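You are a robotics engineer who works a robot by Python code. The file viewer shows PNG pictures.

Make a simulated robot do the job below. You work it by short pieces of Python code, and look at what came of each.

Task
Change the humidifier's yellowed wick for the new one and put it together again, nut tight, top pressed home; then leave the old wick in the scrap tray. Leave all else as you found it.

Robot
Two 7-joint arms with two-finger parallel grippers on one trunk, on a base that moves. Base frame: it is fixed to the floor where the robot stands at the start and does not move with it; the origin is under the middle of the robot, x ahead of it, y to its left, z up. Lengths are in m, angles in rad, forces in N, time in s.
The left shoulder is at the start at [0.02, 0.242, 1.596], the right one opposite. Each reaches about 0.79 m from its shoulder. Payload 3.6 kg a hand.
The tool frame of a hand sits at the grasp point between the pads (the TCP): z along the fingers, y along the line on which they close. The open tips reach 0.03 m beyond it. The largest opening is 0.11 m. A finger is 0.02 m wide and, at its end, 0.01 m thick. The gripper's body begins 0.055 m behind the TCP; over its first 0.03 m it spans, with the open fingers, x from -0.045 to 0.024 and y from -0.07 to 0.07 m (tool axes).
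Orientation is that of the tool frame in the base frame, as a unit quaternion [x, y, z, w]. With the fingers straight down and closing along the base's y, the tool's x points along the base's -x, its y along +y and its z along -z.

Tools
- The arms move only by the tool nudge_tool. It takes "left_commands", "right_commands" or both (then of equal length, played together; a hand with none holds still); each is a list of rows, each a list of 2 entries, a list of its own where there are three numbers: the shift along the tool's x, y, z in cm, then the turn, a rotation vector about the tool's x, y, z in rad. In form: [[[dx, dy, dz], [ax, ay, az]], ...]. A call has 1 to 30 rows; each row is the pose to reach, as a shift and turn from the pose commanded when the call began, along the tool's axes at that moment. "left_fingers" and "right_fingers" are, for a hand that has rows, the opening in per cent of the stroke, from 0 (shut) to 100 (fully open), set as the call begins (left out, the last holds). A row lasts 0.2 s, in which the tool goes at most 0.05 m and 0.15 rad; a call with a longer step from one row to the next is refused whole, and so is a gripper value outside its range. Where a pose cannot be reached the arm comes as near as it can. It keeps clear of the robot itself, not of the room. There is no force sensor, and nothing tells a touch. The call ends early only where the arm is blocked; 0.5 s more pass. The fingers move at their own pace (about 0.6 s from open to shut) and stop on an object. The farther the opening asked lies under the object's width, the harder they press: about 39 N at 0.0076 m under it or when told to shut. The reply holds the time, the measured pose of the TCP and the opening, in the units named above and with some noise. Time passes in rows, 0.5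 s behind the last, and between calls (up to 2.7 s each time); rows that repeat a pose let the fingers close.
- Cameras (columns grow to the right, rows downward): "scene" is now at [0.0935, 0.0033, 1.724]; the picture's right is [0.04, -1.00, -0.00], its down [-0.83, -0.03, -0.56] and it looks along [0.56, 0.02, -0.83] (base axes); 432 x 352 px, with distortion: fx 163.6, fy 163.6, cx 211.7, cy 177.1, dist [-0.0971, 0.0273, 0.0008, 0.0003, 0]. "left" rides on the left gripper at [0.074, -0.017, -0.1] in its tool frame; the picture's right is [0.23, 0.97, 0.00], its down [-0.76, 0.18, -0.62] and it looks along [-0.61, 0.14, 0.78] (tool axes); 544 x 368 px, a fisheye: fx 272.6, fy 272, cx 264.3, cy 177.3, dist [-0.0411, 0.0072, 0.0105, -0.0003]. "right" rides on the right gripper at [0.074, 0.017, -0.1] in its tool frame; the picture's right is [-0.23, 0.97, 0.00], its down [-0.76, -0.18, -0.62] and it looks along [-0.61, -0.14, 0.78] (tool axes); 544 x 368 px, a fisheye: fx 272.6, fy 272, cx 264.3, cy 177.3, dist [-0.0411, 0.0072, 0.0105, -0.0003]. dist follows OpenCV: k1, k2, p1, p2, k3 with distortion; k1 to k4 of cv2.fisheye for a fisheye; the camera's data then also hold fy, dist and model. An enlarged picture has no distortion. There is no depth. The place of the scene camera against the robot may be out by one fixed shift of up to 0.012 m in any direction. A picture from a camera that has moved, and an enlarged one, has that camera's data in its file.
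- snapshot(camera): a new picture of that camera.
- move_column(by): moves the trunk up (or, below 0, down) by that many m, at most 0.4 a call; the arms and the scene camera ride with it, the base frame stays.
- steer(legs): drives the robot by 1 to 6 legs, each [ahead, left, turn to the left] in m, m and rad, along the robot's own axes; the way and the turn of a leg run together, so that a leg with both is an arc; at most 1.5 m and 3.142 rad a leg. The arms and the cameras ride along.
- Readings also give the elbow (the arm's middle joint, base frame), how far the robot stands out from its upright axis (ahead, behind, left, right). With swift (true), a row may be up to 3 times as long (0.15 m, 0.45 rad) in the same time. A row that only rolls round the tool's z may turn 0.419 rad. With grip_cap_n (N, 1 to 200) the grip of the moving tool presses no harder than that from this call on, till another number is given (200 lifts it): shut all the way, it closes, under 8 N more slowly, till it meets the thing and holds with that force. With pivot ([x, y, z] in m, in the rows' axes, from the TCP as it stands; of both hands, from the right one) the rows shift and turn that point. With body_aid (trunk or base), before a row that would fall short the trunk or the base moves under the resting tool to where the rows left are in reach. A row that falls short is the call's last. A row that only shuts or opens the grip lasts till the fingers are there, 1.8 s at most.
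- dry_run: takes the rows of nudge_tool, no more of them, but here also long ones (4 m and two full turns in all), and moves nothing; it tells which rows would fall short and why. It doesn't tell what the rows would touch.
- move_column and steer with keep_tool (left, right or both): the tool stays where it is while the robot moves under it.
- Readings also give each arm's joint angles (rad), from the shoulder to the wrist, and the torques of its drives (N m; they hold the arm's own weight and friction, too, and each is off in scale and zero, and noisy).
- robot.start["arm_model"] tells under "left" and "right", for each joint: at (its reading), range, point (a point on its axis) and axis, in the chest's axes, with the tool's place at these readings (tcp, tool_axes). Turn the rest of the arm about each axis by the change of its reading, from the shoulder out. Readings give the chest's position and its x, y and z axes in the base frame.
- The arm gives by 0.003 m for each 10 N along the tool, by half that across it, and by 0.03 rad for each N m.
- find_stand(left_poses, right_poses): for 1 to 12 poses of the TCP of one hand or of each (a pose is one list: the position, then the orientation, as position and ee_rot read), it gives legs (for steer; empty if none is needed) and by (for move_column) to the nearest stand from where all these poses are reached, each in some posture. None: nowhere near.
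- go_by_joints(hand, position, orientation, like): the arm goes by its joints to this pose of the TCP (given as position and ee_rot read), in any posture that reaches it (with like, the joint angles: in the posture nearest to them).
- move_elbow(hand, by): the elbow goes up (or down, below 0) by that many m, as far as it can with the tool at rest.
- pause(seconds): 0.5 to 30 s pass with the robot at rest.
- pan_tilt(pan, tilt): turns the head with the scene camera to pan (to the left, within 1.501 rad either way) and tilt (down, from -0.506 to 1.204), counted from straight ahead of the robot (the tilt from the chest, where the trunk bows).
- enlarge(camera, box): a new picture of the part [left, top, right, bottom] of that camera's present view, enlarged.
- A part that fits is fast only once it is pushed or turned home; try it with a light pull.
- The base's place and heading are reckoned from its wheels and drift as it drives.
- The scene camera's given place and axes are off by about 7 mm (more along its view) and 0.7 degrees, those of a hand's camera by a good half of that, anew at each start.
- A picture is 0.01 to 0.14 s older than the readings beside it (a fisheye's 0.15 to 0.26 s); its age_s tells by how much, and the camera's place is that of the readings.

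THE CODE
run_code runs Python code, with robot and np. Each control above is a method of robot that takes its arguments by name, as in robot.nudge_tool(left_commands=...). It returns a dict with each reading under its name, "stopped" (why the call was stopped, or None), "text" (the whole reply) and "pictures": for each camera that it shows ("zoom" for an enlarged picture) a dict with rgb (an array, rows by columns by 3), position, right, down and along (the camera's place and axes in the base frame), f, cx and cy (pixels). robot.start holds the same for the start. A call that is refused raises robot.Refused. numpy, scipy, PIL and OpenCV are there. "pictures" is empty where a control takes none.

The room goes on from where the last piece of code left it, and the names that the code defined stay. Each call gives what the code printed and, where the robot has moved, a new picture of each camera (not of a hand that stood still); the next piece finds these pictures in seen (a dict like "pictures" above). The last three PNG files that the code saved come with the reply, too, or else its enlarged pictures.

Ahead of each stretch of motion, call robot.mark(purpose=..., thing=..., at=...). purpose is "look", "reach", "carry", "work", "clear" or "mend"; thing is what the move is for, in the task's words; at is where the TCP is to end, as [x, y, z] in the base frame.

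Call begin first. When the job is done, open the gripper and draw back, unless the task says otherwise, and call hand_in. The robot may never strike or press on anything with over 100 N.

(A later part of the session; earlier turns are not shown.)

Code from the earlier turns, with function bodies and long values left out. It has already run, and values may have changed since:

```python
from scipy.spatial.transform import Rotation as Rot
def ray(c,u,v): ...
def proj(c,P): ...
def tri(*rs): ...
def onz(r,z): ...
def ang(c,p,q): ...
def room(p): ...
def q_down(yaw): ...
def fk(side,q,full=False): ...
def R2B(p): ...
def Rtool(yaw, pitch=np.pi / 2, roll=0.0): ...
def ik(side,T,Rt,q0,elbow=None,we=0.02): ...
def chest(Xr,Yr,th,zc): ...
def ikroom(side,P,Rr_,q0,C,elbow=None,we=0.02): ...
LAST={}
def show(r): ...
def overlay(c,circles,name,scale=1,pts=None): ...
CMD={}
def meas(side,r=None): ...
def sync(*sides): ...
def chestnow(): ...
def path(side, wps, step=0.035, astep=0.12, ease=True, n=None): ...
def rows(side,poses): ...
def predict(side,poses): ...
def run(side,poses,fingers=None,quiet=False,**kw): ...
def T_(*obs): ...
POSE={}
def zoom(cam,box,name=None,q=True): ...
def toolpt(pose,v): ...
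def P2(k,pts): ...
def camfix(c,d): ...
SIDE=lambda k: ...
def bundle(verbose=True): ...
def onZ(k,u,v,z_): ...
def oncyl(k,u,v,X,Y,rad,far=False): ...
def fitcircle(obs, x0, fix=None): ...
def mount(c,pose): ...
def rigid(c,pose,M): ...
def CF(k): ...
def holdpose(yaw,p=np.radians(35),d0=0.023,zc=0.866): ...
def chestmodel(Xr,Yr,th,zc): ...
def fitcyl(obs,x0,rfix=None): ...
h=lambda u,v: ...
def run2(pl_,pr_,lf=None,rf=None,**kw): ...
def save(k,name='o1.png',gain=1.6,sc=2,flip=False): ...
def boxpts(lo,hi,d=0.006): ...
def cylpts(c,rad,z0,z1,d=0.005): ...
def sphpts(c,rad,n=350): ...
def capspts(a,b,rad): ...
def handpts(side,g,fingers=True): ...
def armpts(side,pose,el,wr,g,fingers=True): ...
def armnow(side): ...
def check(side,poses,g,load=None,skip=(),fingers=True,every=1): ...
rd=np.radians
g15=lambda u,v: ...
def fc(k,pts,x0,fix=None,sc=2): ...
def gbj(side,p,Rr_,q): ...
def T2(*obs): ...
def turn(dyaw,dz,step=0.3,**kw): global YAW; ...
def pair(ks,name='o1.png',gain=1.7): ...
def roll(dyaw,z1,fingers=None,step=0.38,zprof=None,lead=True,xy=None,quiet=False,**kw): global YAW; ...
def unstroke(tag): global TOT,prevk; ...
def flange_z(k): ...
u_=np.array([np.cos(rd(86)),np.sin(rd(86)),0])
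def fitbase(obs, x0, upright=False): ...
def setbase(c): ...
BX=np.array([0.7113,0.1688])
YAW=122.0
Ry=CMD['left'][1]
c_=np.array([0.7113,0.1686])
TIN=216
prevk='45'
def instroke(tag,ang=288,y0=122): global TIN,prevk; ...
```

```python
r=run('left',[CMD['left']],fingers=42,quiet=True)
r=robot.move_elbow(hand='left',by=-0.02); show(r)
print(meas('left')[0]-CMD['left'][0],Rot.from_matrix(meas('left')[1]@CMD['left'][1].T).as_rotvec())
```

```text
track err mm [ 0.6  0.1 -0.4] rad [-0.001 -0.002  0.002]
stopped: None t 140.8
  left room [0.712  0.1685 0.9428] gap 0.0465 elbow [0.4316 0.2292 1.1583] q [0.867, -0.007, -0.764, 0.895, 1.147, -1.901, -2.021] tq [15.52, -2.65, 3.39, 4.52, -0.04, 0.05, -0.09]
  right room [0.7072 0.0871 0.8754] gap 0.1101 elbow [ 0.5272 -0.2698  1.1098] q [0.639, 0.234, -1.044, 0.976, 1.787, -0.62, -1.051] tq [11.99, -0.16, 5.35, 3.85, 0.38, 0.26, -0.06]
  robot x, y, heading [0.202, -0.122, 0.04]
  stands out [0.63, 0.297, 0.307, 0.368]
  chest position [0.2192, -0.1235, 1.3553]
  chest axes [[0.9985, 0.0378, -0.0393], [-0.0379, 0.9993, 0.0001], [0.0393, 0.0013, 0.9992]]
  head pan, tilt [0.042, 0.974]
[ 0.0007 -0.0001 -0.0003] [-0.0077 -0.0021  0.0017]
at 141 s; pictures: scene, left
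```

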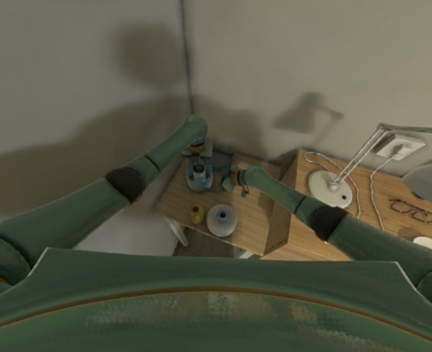

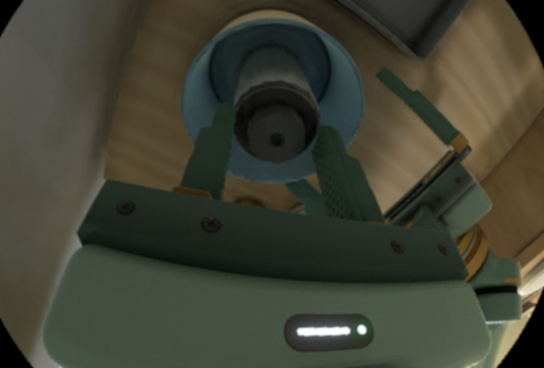

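```python
def instroke(tag,ang=306,y0=122,opened=False):
    global TIN,prevk
    z0=0.9405+0.0048-TIN/360*0.00125
    r=roll(y0-YAW,z0,fingers=None if opened else 42,zprof=lambda a:min(1,3*a))
    if r['stopped']: return
    r=roll(-ang,z0-ang/360*0.00125-0.0005,fingers=0); TIN+=ang
    print(LAST['stands out'],'TIN',TIN)
    zoom('right',[240,170,330,230],'r'+tag); zoom('left',[215,80,335,200],'l'+tag)
    pair(['r'+prevk,'r'+tag],'o1.png'); pair(['l'+prevk,'l'+tag],'o2.png'); prevk=tag
instroke('47',opened=True)
```

```text
t 144.3 stop None YAW 122.0 z 0.9431 err mm [ 0.8  0.7 -0.4] rad [-0.006  0.     0.004] gaps 0.0465 0.1101 elbow [0.4234 0.1474 1.149 ] 
   q [0.74, -0.323, -0.012, 0.897, 0.428, -1.993, 2.688] tq [14.23, -4.43, -1.4, 5.15, 0.0, 0.03, -0.14] R [0.7073 0.0873 0.8753] [11.79, -0.41, 5.03, 4.02, 0.3, 0.3, -0.02]
t 148.3 stop None YAW -184.0 z 0.9428 err mm [1.1 0.1 0.8] rad [ 0.002  0.002 -0.002] gaps 0.0279 0.1101 elbow [0.4347 0.2381 1.1674] 
   q [0.908, 0.021, -0.873, 0.885, 1.227, -1.862, -2.316] tq [15.29, -2.24, 3.39, 4.04, 0.03, 0.08, -0.11] R [0.7069 0.0872 0.8755] [12.02, -0.09, 5.1, 4.04, 0.29, 0.32, 0.02]
[0.627, 0.297, 0.309, 0.369] TIN 810
at 148 s; pictures: scene, left, o1.png, o2.png
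```

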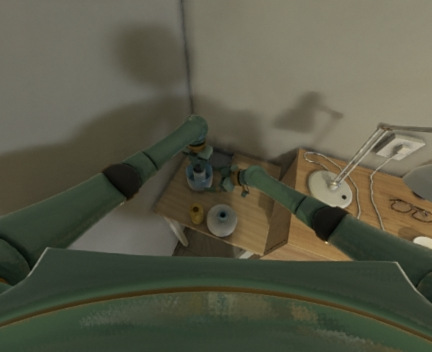

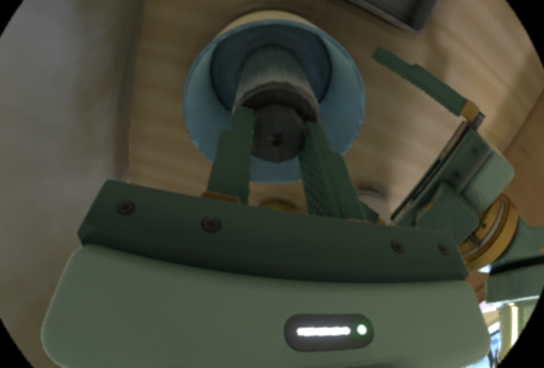

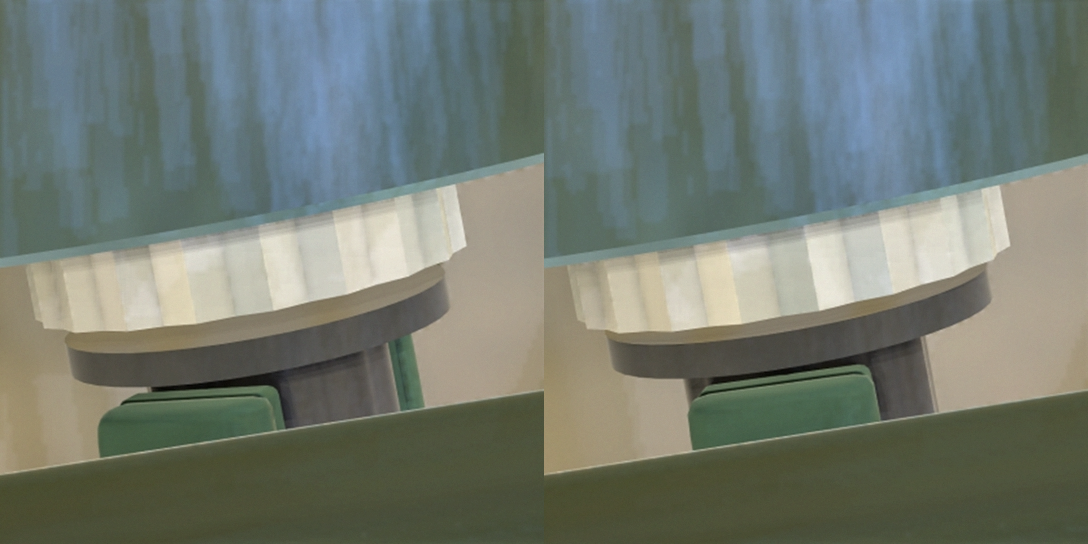

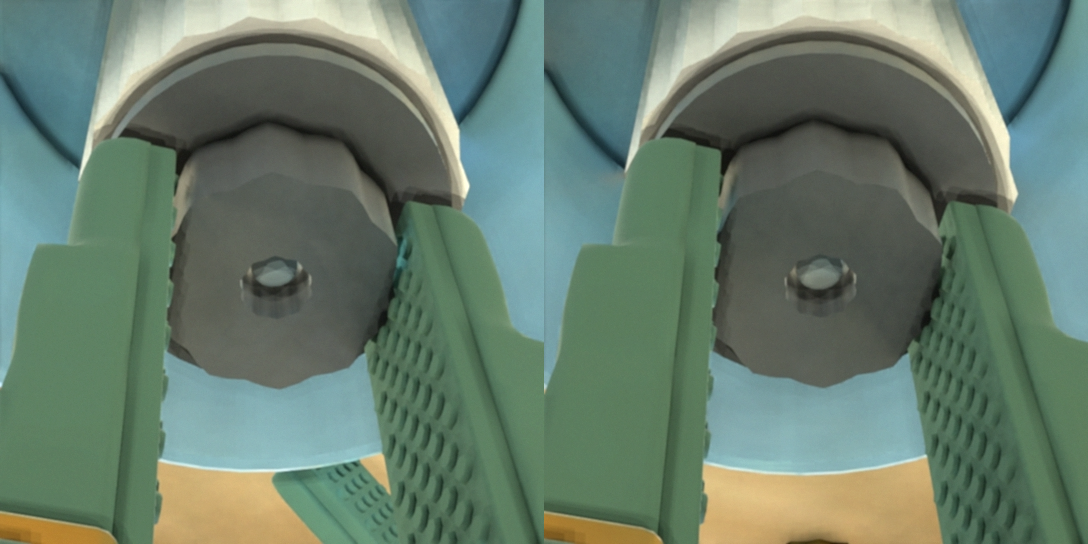

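```python
instroke('48')
zoom('right',[165,25,375,235],'r48b'); save('r48b','o3.png',1.8,2)
```

```text
t 152.4 stop None YAW 122.0 z 0.9434 err mm [0.1 0.9 0.9] rad [-0.003 -0.001  0.004] gaps 0.0463 0.1101 elbow [0.4247 0.1488 1.1438] 
   q [0.738, -0.307, -0.051, 0.902, 0.463, -1.997, 2.707] tq [14.7, -4.72, -0.68, 4.92, 0.15, -0.08, -0.1] R [0.7071 0.0872 0.8755] [12.29, 0.1, 5.0, 3.88, 0.23, 0.37, -0.06]
t 156.4 stop None YAW -184.0 z 0.9415 err mm [-0.3  1.1  0.6] rad [0.002 0.002 0.   ] gaps 0.0289 0.1101 elbow [0.4306 0.2388 1.1661] 
   q [0.911, 0.028, -0.885, 0.892, 1.236, -1.859, -2.309] tq [15.77, -4.27, 3.32, 4.17, 0.35, 0.46, -0.15] R [0.7069 0.0875 0.8755] [12.2, 0.14, 4.8, 3.83, 0.28, 0.3, -0.07]
[0.627, 0.297, 0.309, 0.369] TIN 1116
at 156 s; pictures: scene, o1.png, o2.png, o3.png
```

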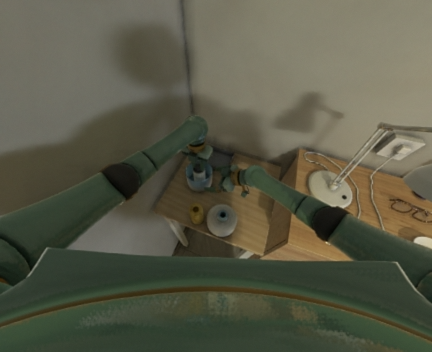

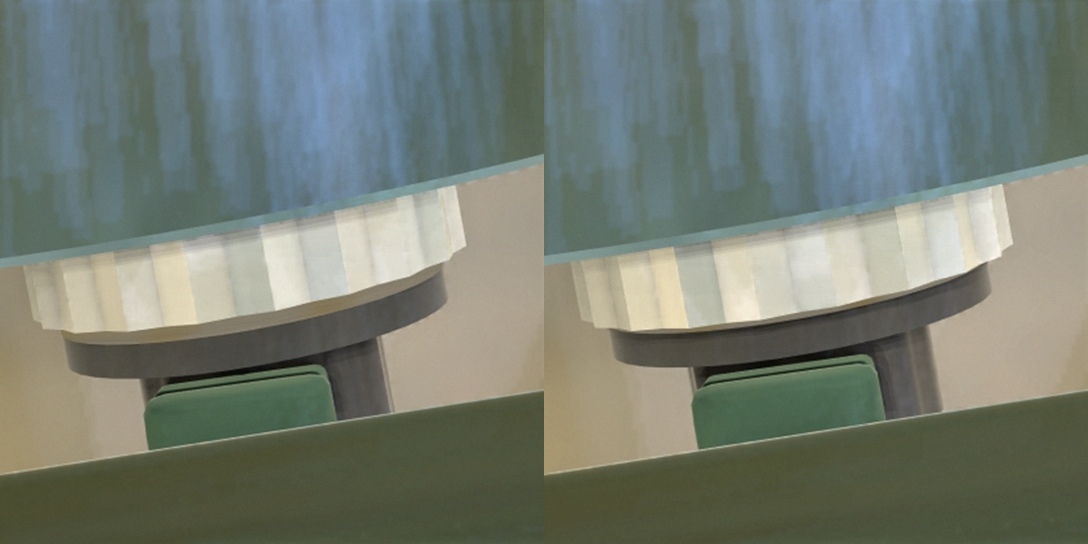

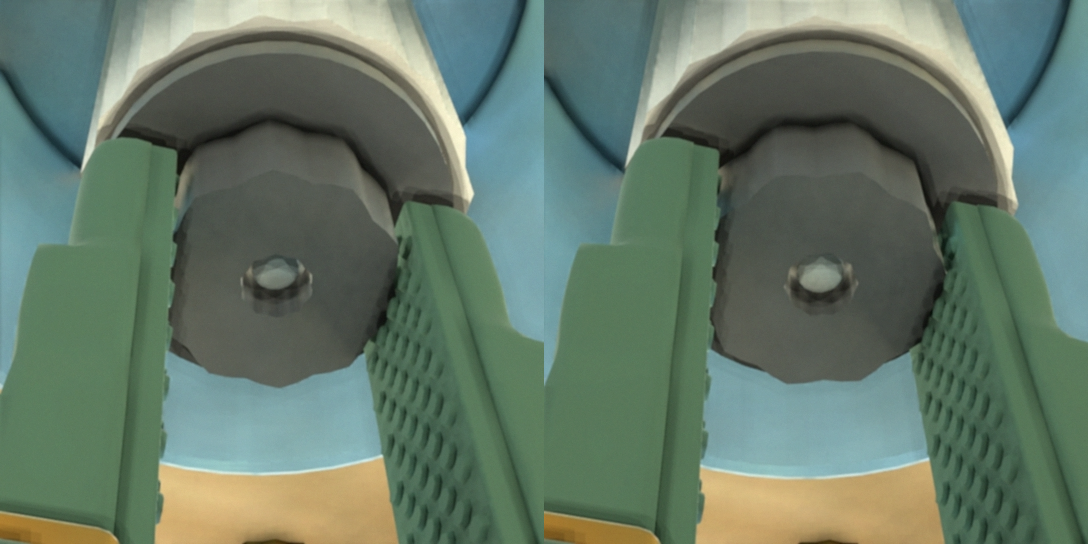

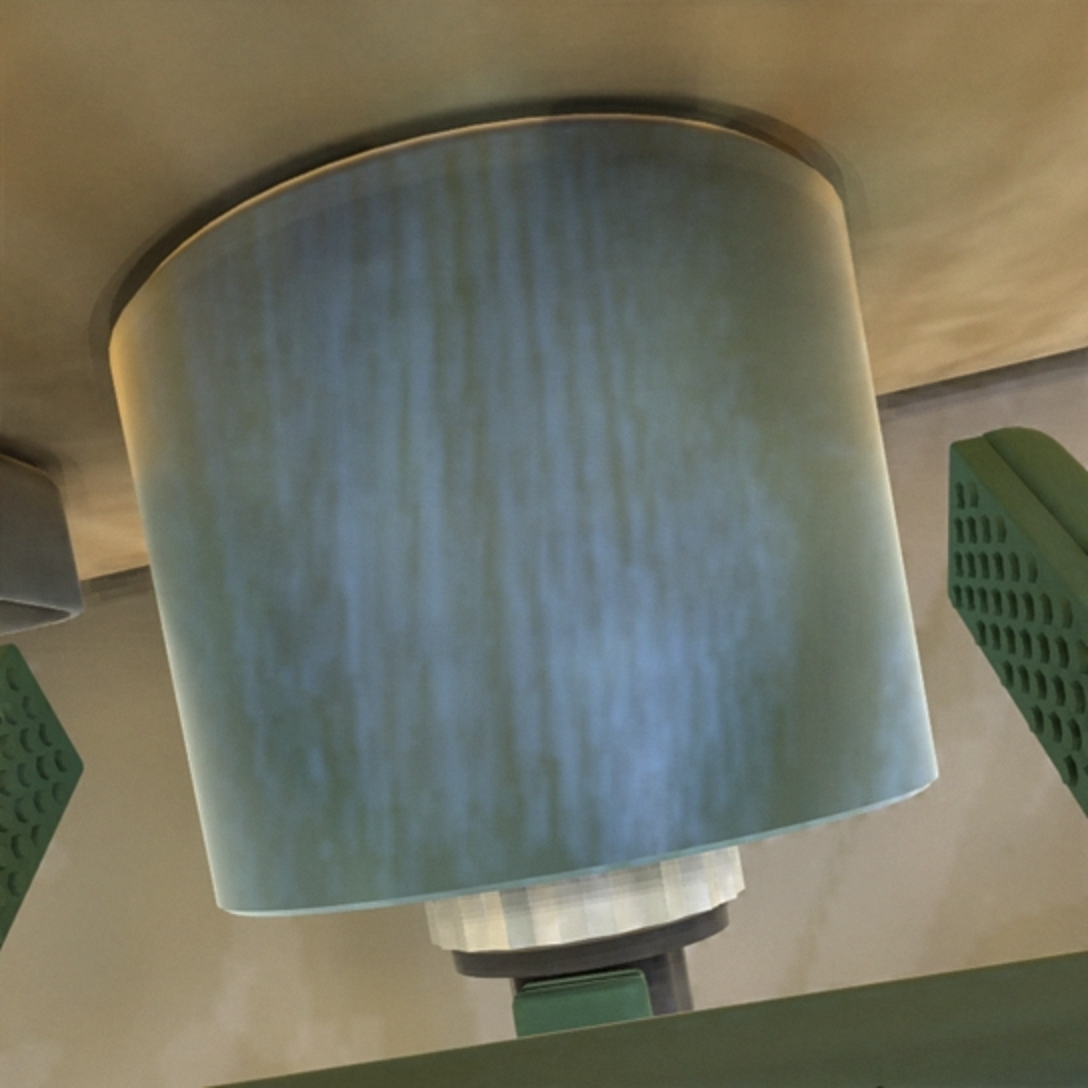

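```python
sil=[(CF('r48b'),*h(115,390)),(CF('r48b'),*h(215,890)),(CF('r48b'),*h(853,260)),(CF('r48b'),*h(936,765))]
xb,_=fitcyl(sil,[0.71,0.17,0.059],0.059); pr=meas('right'); print(xb,_,pr[0],CMD['right'][0])
rel_now=xb[:2]-pr[0][:2]; rel_then=np.array([0.7109,0.1637])-np.array([0.7062,0.079])-np.array([0.0009,0.0331])
print(rel_now,rel_then,'shift for same grip',rel_now-rel_then)
```

```text
[0.7105 0.1658 0.059 ] [-0.4  0.4  0.6 -0.6] [0.7069 0.0875 0.8755] [0.7069 0.0882 0.874 ]
[0.0036 0.0783] [0.0038 0.0516] shift for same grip [-0.0002  0.0267]
at 156 s; pictures: none, as the robot has not moved
```

```python
tgt=CMD['right'][0]+np.array([0.0,0.0302,0.0])
robot.mark(purpose='reach',thing='humidifier base',at=R2B(tgt).tolist())
r=run('right',path('right',[(tgt,None)],n=4),quiet=True)
zoom('right',[130,25,410,235],'r49a')
r=run('right',[CMD['right']],fingers=92)
zoom('right',[130,25,410,235],'r49'); pair(['r49a','r49'],'o1.png'); zoom('right',[215,185,355,255],'r49b'); pair(['r16','r49b'],'o2.png')
```

```text
track err mm [-0.2 -1.9  1.1] rad [-0.006  0.002 -0.009]
stopped: None t 158.1
  left room [0.7114 0.1702 0.9413] gap 0.0289 elbow [0.4338 0.2402 1.1668] q [0.909, 0.03, -0.885, 0.892, 1.236, -1.857, -2.311] tq [14.84, -4.59, 3.57, 5.33, 0.71, 0.59, -0.05]
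  right room [0.7071 0.1157 0.8753] gap 0.1077 elbow [ 0.5308 -0.2397  1.1122] q [0.674, 0.14, -1.035, 0.866, 1.784, -0.623, -1.077] tq [11.19, -3.83, 3.74, 5.25, 0.46, 0.02, -0.06]
  robot x, y, heading [0.202, -0.122, 0.04]
  stands out [0.627, 0.297, 0.309, 0.339]
  chest position [0.2196, -0.1235, 1.3535]
  chest axes [[0.9985, 0.0378, -0.0396], [-0.0378, 0.9993, 0.0], [0.0396, 0.0015, 0.9992]]
  head pan, tilt [0.042, 0.974]
  track err mm [ 0.2 -2.6  1.3] rad [-0.007  0.001 -0.001]
at 158 s; pictures: scene, right, o1.png, o2.png
```

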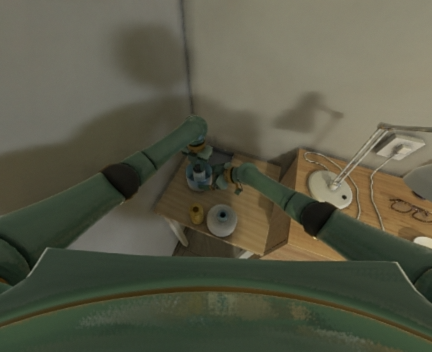

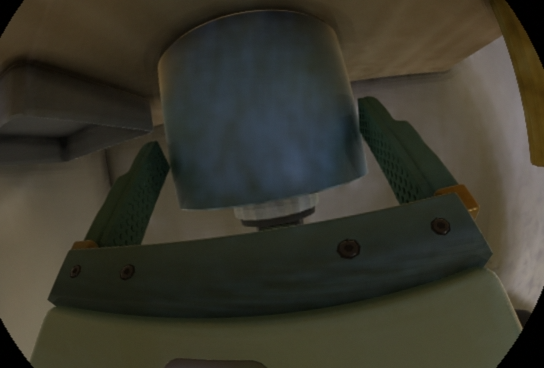

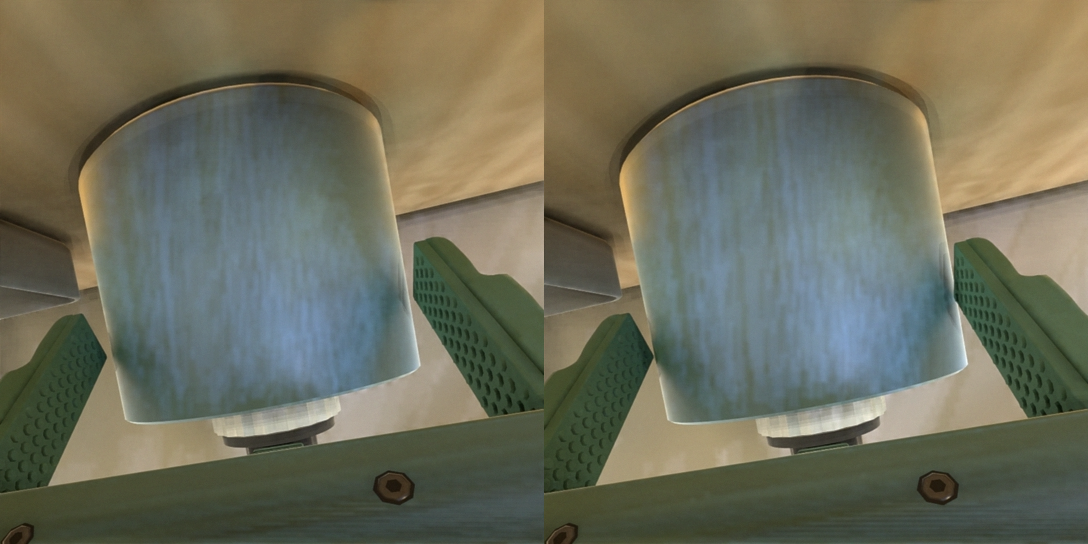

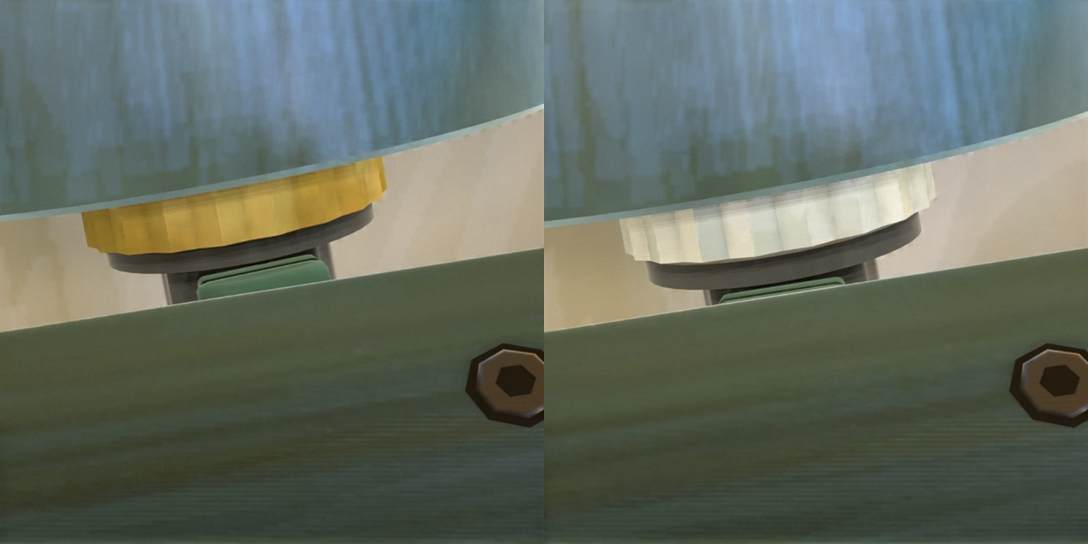

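```python
robot.mark(purpose='work',thing='nut',at=R2B((BX[0],BX[1],0.940)).tolist())
r=roll(122-YAW,0.9412,fingers=42,zprof=lambda a:min(1,3*a),xy=(0.7113,0.1692))
zoom('left',[215,80,335,200],'l50a')
r=roll(-220,0.9398,fingers=0,step=0.33); TIN+=220
zoom('right',[215,185,355,255],'r50'); zoom('left',[215,80,335,200],'l50')
pair(['r49b','r50'],'o1.png'); pair(['l50a','l50'],'o2.png')
```

```text
t 162.5 stop None YAW 122.0 z 0.9408 err mm [-1.3 -0.5 -0.4] rad [ 0.001 -0.003  0.002] gaps 0.0457 0.1068 elbow [0.418  0.1496 1.1443] 
   q [0.735, -0.309, -0.044, 0.894, 0.443, -1.977, 2.695] tq [15.47, -4.16, -0.88, 5.02, -0.02, 0.09, -0.15] R [0.7072 0.1157 0.8758] [12.17, -2.05, 3.81, 4.34, 0.35, 0.23, 0.0]
t 166.0 stop None YAW -98.0 z 0.9408 err mm [1.7 3.2 1. ] rad [ 0.014 -0.002 -0.002] gaps 0.0287 0.1053 elbow [0.4263 0.2267 1.1574] 
   q [0.857, -0.023, -0.716, 0.887, 1.091, -1.916, -0.855] tq [11.92, -8.48, 1.82, 5.32, 2.27, 1.07, -0.2] R [0.7075 0.1154 0.8759] [12.75, -5.34, 4.64, 5.14, 0.75, 0.37, 0.07]
at 166 s; pictures: scene, left, o1.png, o2.png
```

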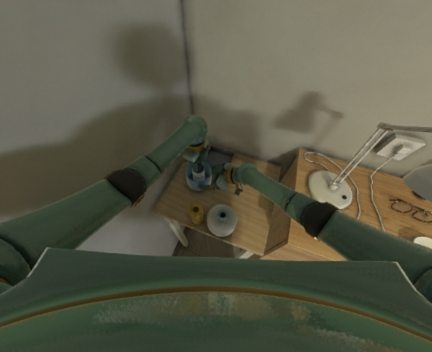

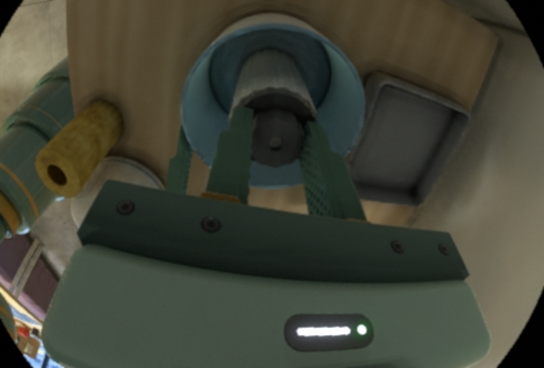

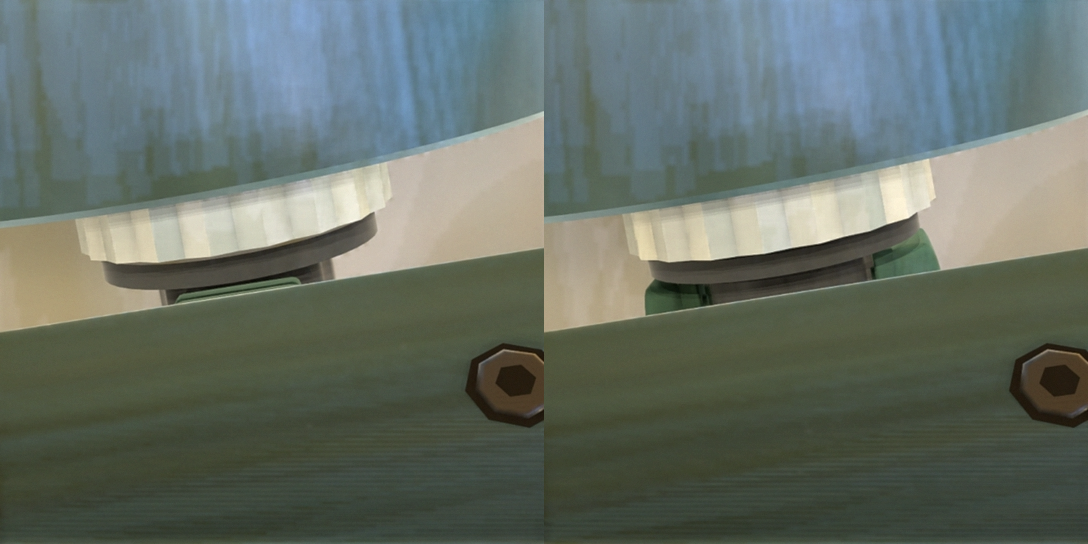

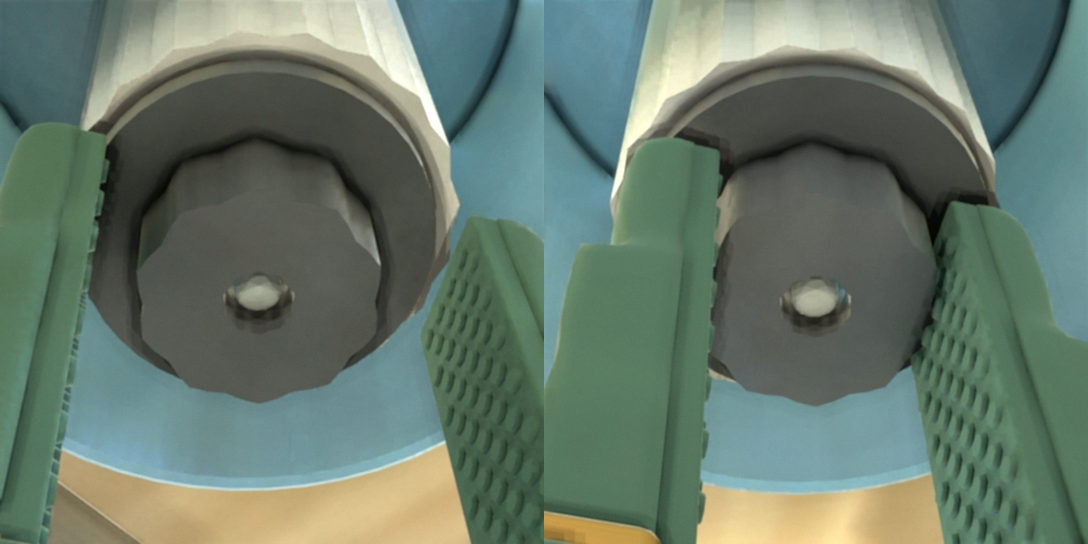

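```python
def nutaxis(k,uv,ztop=0.9245):
    p=onZ(k,*uv,ztop); P,Rm=POSE[k][0]; return p,Rm.T@(p-P)
print('open',nutaxis('l50a',(259,302),0.9253),'now',nutaxis('l50',(272,303)),'orig',nutaxis('l16',(276,286),0.9243))
print(CMD['left'][0],meas('left')[0])
```

```text
open (array([0.7113, 0.1708, 0.9253]), array([-0.0011, -0.0022,  0.0155])) now (array([0.7124, 0.1713, 0.9245]), array([-0.0013, -0.0004,  0.0163])) orig (array([0.7146, 0.1726, 0.9243]), array([ 0.0013, -0.0006,  0.016 ]))
[0.7113 0.1692 0.9398] [0.713  0.1724 0.9408]
at 166 s; pictures: none, as the robot has not moved
```

```python
OFF=np.array([-0.0013,-0.0004,0])
def nutturn(dy,n=2):
    global YAW,TIN
    p0,R0=CMD['left']; c=p0+R0@OFF; ps=[]
    for a in np.linspace(0,1,n+1)[1:]:
        Ra=Rtool(rd(YAW+dy*a)); ps.append((c-Ra@OFF+[0,0,dy*a/360*0.00125],Ra))
    r=robot.nudge_tool(left_commands=rows('left',ps)); CMD['left']=ps[-1]; YAW+=dy; TIN-=dy
    LAST.update({k:v for k,v in r.items() if k!='pictures'}); p,Rm=meas('left')
    print('stop',r['stopped'],'YAW',YAW,'err',np.round((p-ps[-1][0])*1000,1),np.round(Rot.from_matrix(Rm@ps[-1][1].T).as_rotvec(),3),'gaps',r['left_finger_gap'],r['right_finger_gap'],'elbowY',round(room(np.array(r['left_elbow']))[1],3),'\n  L',r['left_joint torques'],'R',r['right_joint torques'])
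    return r
r=nutturn(-40,3)
zoom('right',[215,185,355,255],'r51'); zoom('left',[215,80,335,200],'l51')
pair(['r50','r51'],'o1.png'); pair(['l50','l51'],'o2.png')
```

```text
stop None YAW -138.0 err [0.4 4.8 0.2] [0.015 0.002 0.003] gaps 0.0287 0.1053 elbowY 0.232 
  L [11.85, -7.75, 2.34, 5.37, 2.06, 1.05, -0.06] R [12.51, -4.51, 4.1, 5.3, 0.64, 0.76, 0.21]
at 167 s; pictures: scene, left, o1.png, o2.png
```

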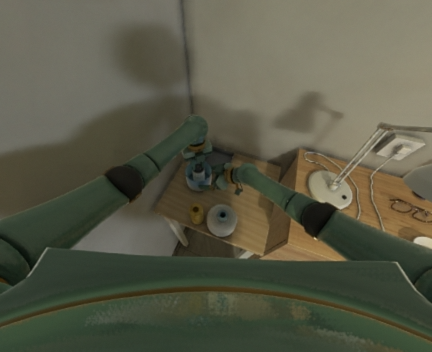

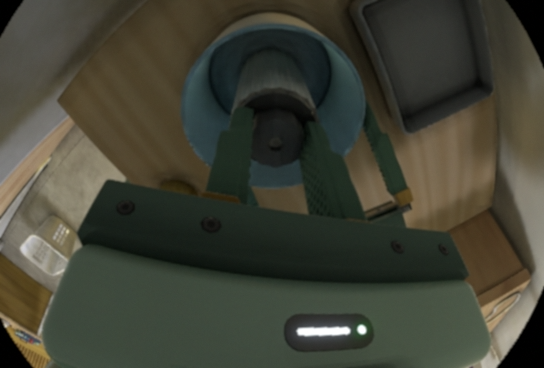

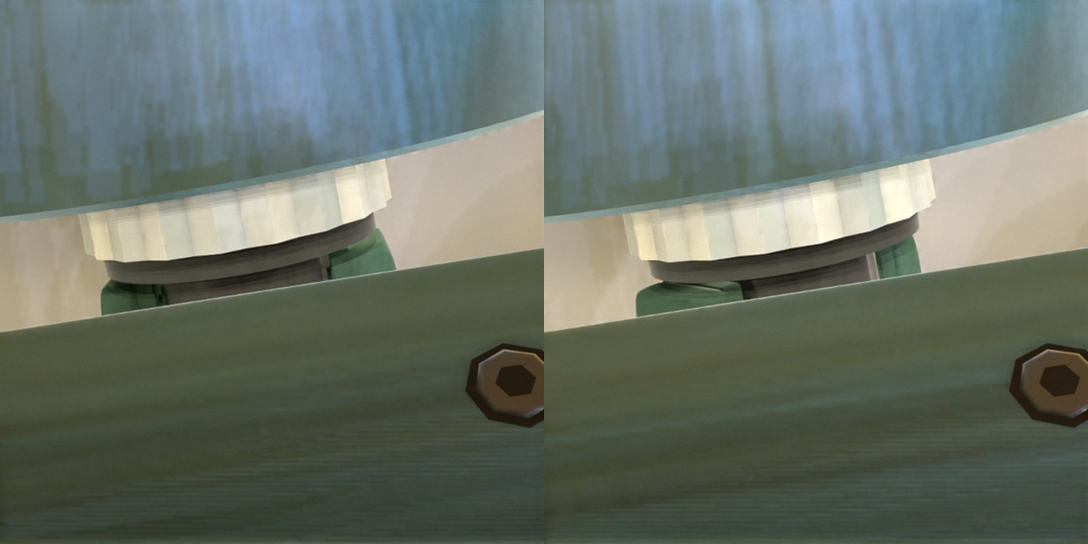

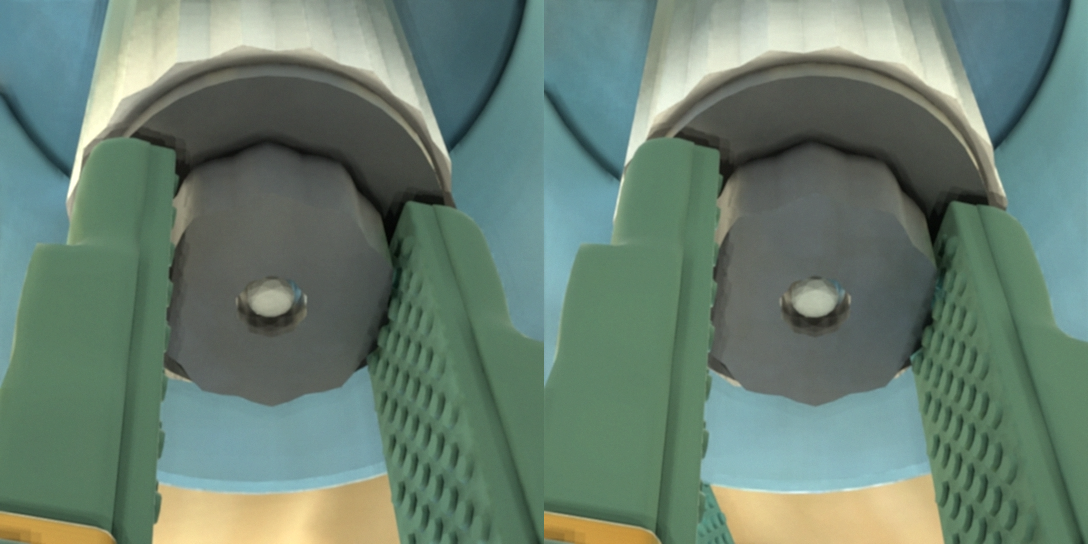

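```python
def nutturn(dy,n=2,shift=(0,0,0)):
    global YAW,TIN
    p0,R0=CMD['left']; c=p0+R0@OFF; ps=[]
    for a in np.linspace(0,1,n+1)[1:]:
        Ra=Rtool(rd(YAW+dy*a)); ps.append((c-Ra@OFF+[0,0,dy*a/360*0.00125]+np.array(shift)*a,Ra))
    r=robot.nudge_tool(left_commands=rows('left',ps)); CMD['left']=ps[-1]; YAW+=dy; TIN-=dy
    LAST.update({k:v for k,v in r.items() if k!='pictures'}); p,Rm=meas('left')
    print('stop',r['stopped'],'YAW',YAW,'err',np.round((p-ps[-1][0])*1000,1),np.round(Rot.from_matrix(Rm@ps[-1][1].T).as_rotvec(),3),'gaps',r['left_finger_gap'],r['right_finger_gap'],'elbowY',round(room(np.array(r['left_elbow']))[1],3),'j7',r['left_joint angles'][6],'\n  L',r['left_joint torques'],'R',r['right_joint torques'])
    return r
r=nutturn(-35,3,shift=(0.0003,0.002,0))
zoom('right',[215,185,355,255],'r52'); zoom('left',[215,80,335,200],'l52')
pair(['r51','r52'],'o1.png'); pair(['l51','l52'],'o2.png')
```

```text
stop None YAW -173.0 err [0.8 3.  1.1] [ 0.008 -0.     0.004] gaps 0.0287 0.1053 elbowY 0.236 j7 -2.135 
  L [13.12, -6.31, 2.64, 4.4, 1.51, 0.67, -0.09] R [13.3, -4.63, 4.64, 4.65, 0.72, 0.49, 0.24]
at 168 s; pictures: scene, left, o1.png, o2.png
```

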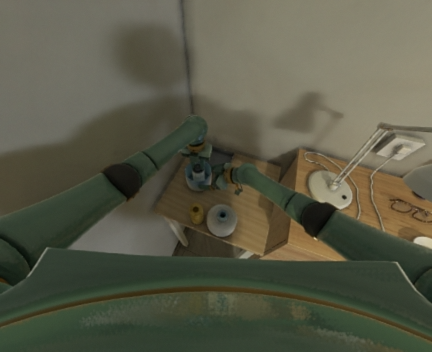

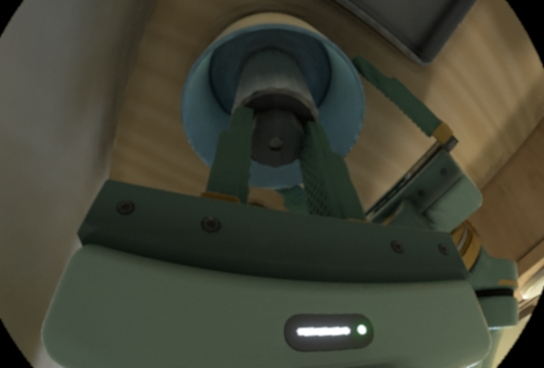

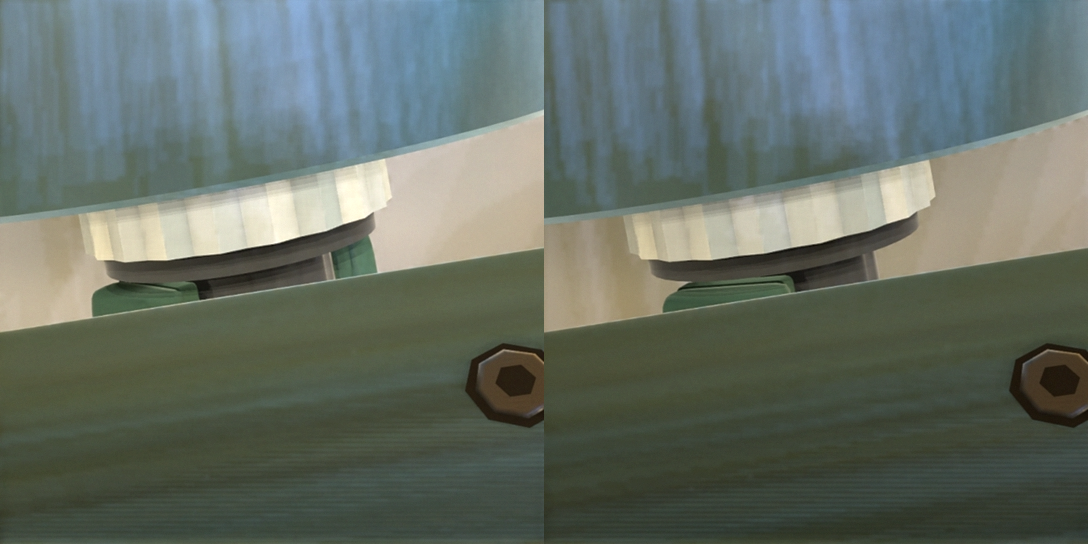

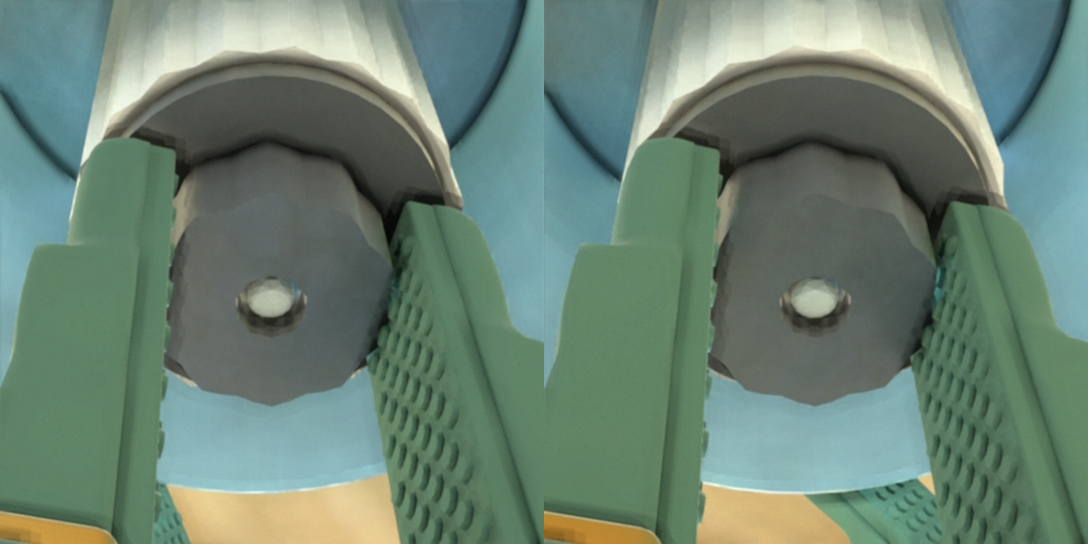

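```python
r=nutturn(-38,3)
zoom('right',[215,185,355,255],'r53'); zoom('left',[215,80,335,200],'l53')
pair(['r52','r53'],'o1.png'); pair(['l52','l53'],'o2.png')
```

```text
stop None YAW -211.0 err [1.7 2.1 0.6] [ 0.008 -0.001  0.005] gaps 0.0287 0.1053 elbowY 0.243 j7 -2.782 
  L [13.64, -5.29, 3.11, 4.55, 1.14, 0.37, -0.16] R [12.81, -4.07, 4.33, 4.52, 0.55, 0.77, 0.15]
at 169 s; pictures: scene, left, o1.png, o2.png
```

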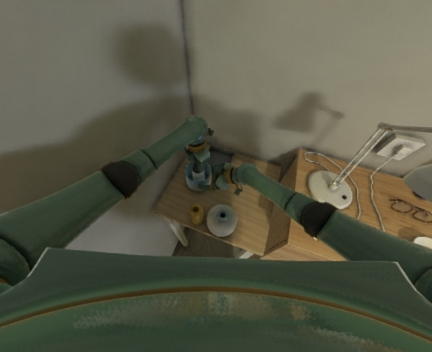

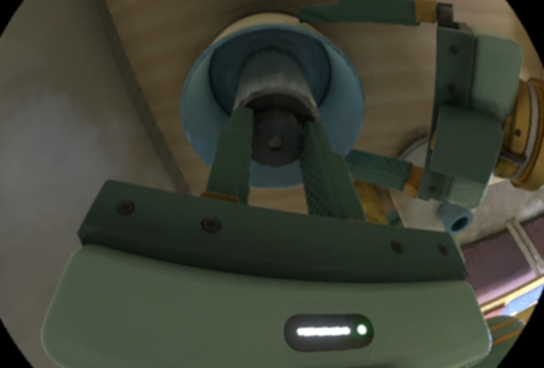

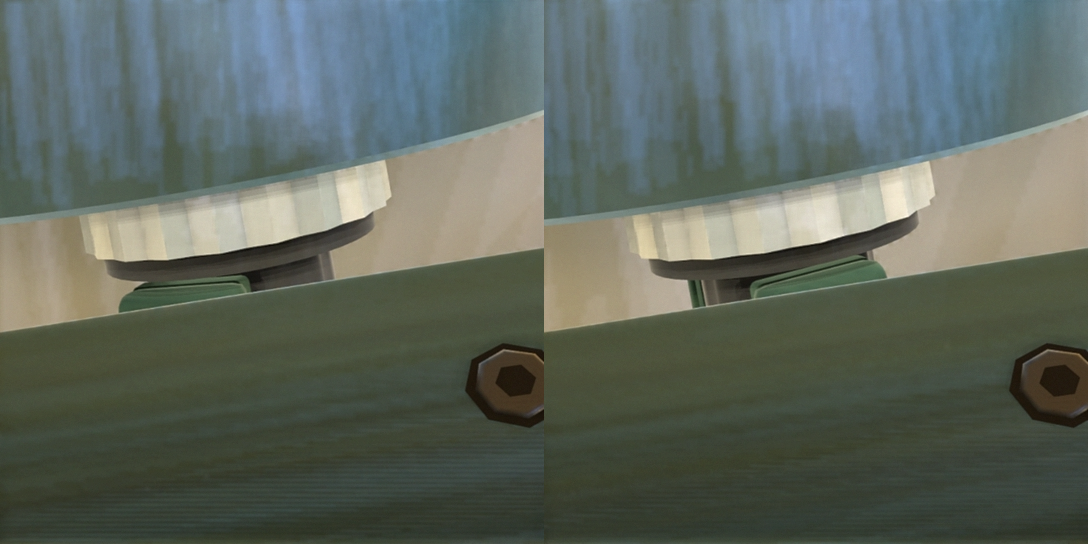

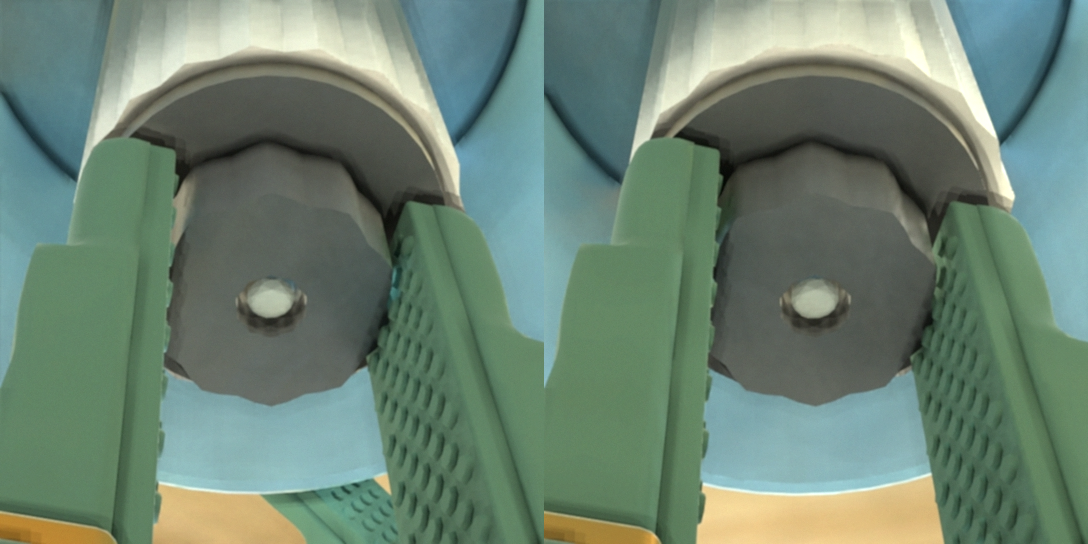

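```python
for k,uv,wuv,ruv in [('r16',(240,262),(240,243),(240,186)),('r53',(240,270),(240,252),(240,193))]:
    xb_,_=fitcyl([(CF(k),84,215) if k=='r16' else (CF(k),82,218),(CF(k),385,165) if k=='r16' else (CF(k),388,170)],[0.71,0.17,0.027],0.027)
    print(k,xb_,'flange top',oncyl(k,*uv,xb_[0],xb_[1],0.024)[2],'wick',oncyl(k,*wuv,xb_[0],xb_[1],0.027)[2],'rim',oncyl(k,*ruv,xb_[0],xb_[1],0.0596)[2])
r=roll(198,0.9405,fingers=42,zprof=lambda a:min(1,3*a),xy=(0.7125,0.1725))
zoom('right',[215,185,355,255],'r54'); zoom('left',[215,80,335,200],'l54')
pair(['r16','r54'],'o1.png'); pair(['l16','l54'],'o2.png')
```

```text
r16 [0.7123 0.1706 0.027 ] flange top 0.9082483102613415 wick 0.9047488485880693 rim 0.8918156590066337
r53 [0.7112 0.1721 0.027 ] flange top 0.908373558309471 wick 0.9050299244170525 rim 0.8916051697027919
t 172.1 stop None YAW -13.0 z 0.9414 err mm [ 1.6 -0.1  0.9] rad [-0.004 -0.     0.002] gaps 0.0466 0.1045 elbow [0.4228 0.2055 1.1481] 
   q [0.808, -0.103, -0.501, 0.869, 0.915, -1.957, 0.546] tq [14.8, -3.62, 1.61, 5.2, 0.11, -0.02, -0.13] R [0.7057 0.1168 0.8742] [12.99, -2.7, 4.9, 3.96, 0.51, 0.37, -0.04]
at 172 s; pictures: scene, left, o1.png, o2.png
```

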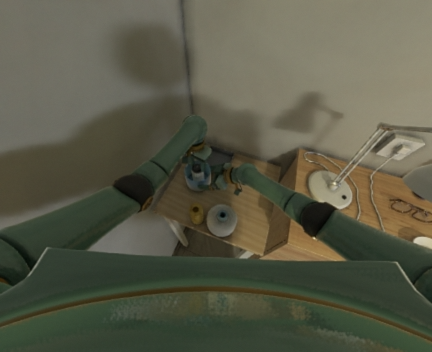

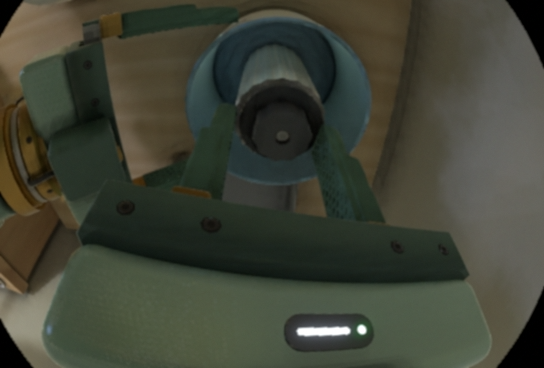

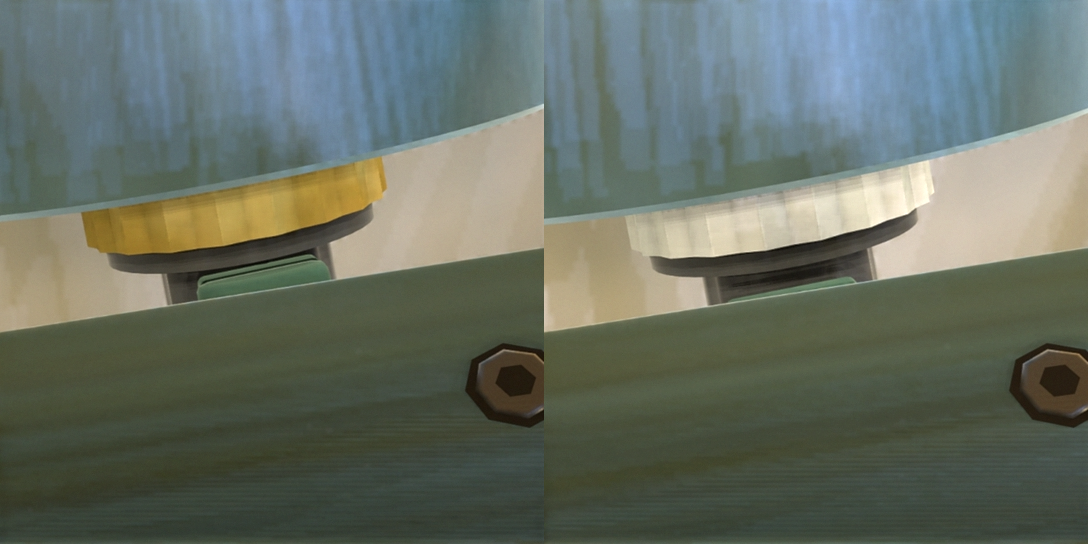

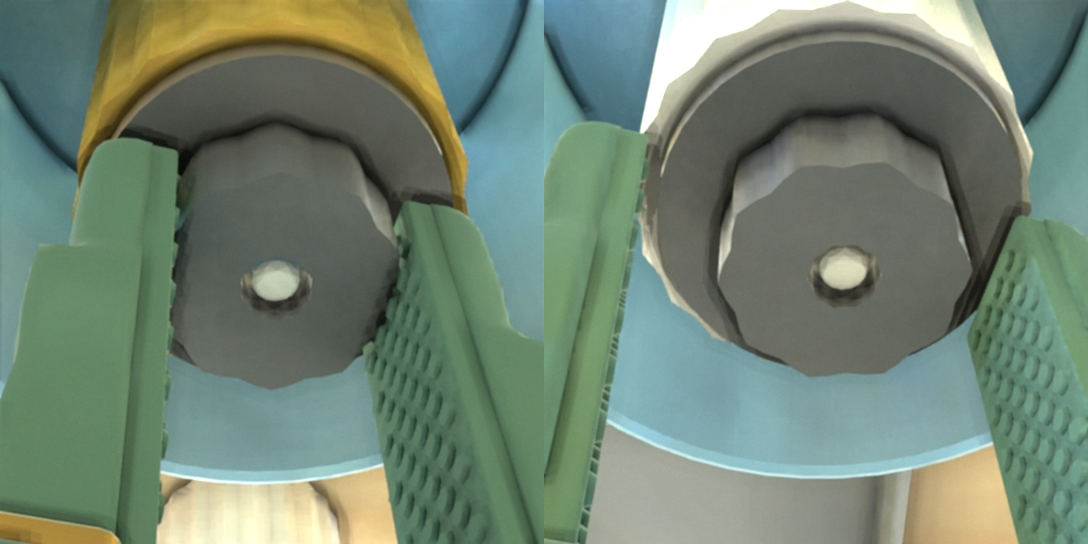

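```python
p,o_=nutaxis('l54',(301,276),0.9245); print(p,o_,meas('left')[0],CMD['left'][0])
d=p[:2]-meas('left')[0][:2]
r=run('left',[(CMD['left'][0]+[d[0],d[1],0],CMD['left'][1])],fingers=36,quiet=True)
r=run('left',[CMD['left']],fingers=0,quiet=True); print(LAST['left_joint torques'],LAST['left_finger_gap'],LAST['right_finger_gap'])
robot.mark(purpose='reach',thing='humidifier base',at=R2B(CMD['right'][0]+0.004*u_).tolist())
r=run('right',[CMD['right'],(CMD['right'][0]+0.004*u_,CMD['right'][1])],fingers=100,quiet=True)
r=run('right',[CMD['right']],fingers=92)
zoom('right',[215,185,355,255],'r55'); zoom('left',[215,80,335,200],'l55'); print(nutaxis('l55',(276,286)))
pair(['r54','r55'],'o1.png'); pair(['l54','l55'],'o2.png')
```

```text
[0.7118 0.175  0.9245] [0.0028 0.0021 0.0169] [0.7141 0.1724 0.9414] [0.7125 0.1725 0.9405]
  track err mm [-0.6 -0.9 -0.6] rad [-0.004 -0.     0.002]
  track err mm [-0.5 -0.2  1.2] rad [-0.004  0.002  0.002]
[15.89, -4.51, 1.78, 4.89, 0.44, 0.26, -0.09] 0.028 0.1044
  track err mm [-1.1  0.2  1.1] rad [-0.005  0.001 -0.003]
stopped: None t 175.2
  left room [0.7098 0.1749 0.9417] gap 0.028 elbow [0.4216 0.2046 1.1464] q [0.798, -0.096, -0.496, 0.89, 0.92, -1.972, 0.553] tq [15.78, -4.27, 1.53, 5.78, 0.53, 0.5, -0.13]
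  right room [0.707  0.1215 0.8759] gap 0.1082 elbow [ 0.5283 -0.2332  1.1106] q [0.674, 0.122, -1.031, 0.848, 1.778, -0.613, -1.084] tq [10.97, -1.88, 3.88, 4.17, 0.26, 0.03, -0.07]
  robot x, y, heading [0.202, -0.122, 0.04]
  stands out [0.588, 0.297, 0.3, 0.334]
  chest position [0.2201, -0.1238, 1.3545]
  chest axes [[0.9985, 0.0378, -0.0395], [-0.0378, 0.9993, -0.0001], [0.0395, 0.0016, 0.9992]]
  head pan, tilt [0.042, 0.974]
  track err mm [-0.2 -0.8  1.9] rad [-0.005 -0.    -0.007]
(array([0.7091, 0.1745, 0.9245]), array([ 0.0006, -0.0004,  0.0172]))
at 175 s; pictures: scene, right, left, o1.png, o2.png
```

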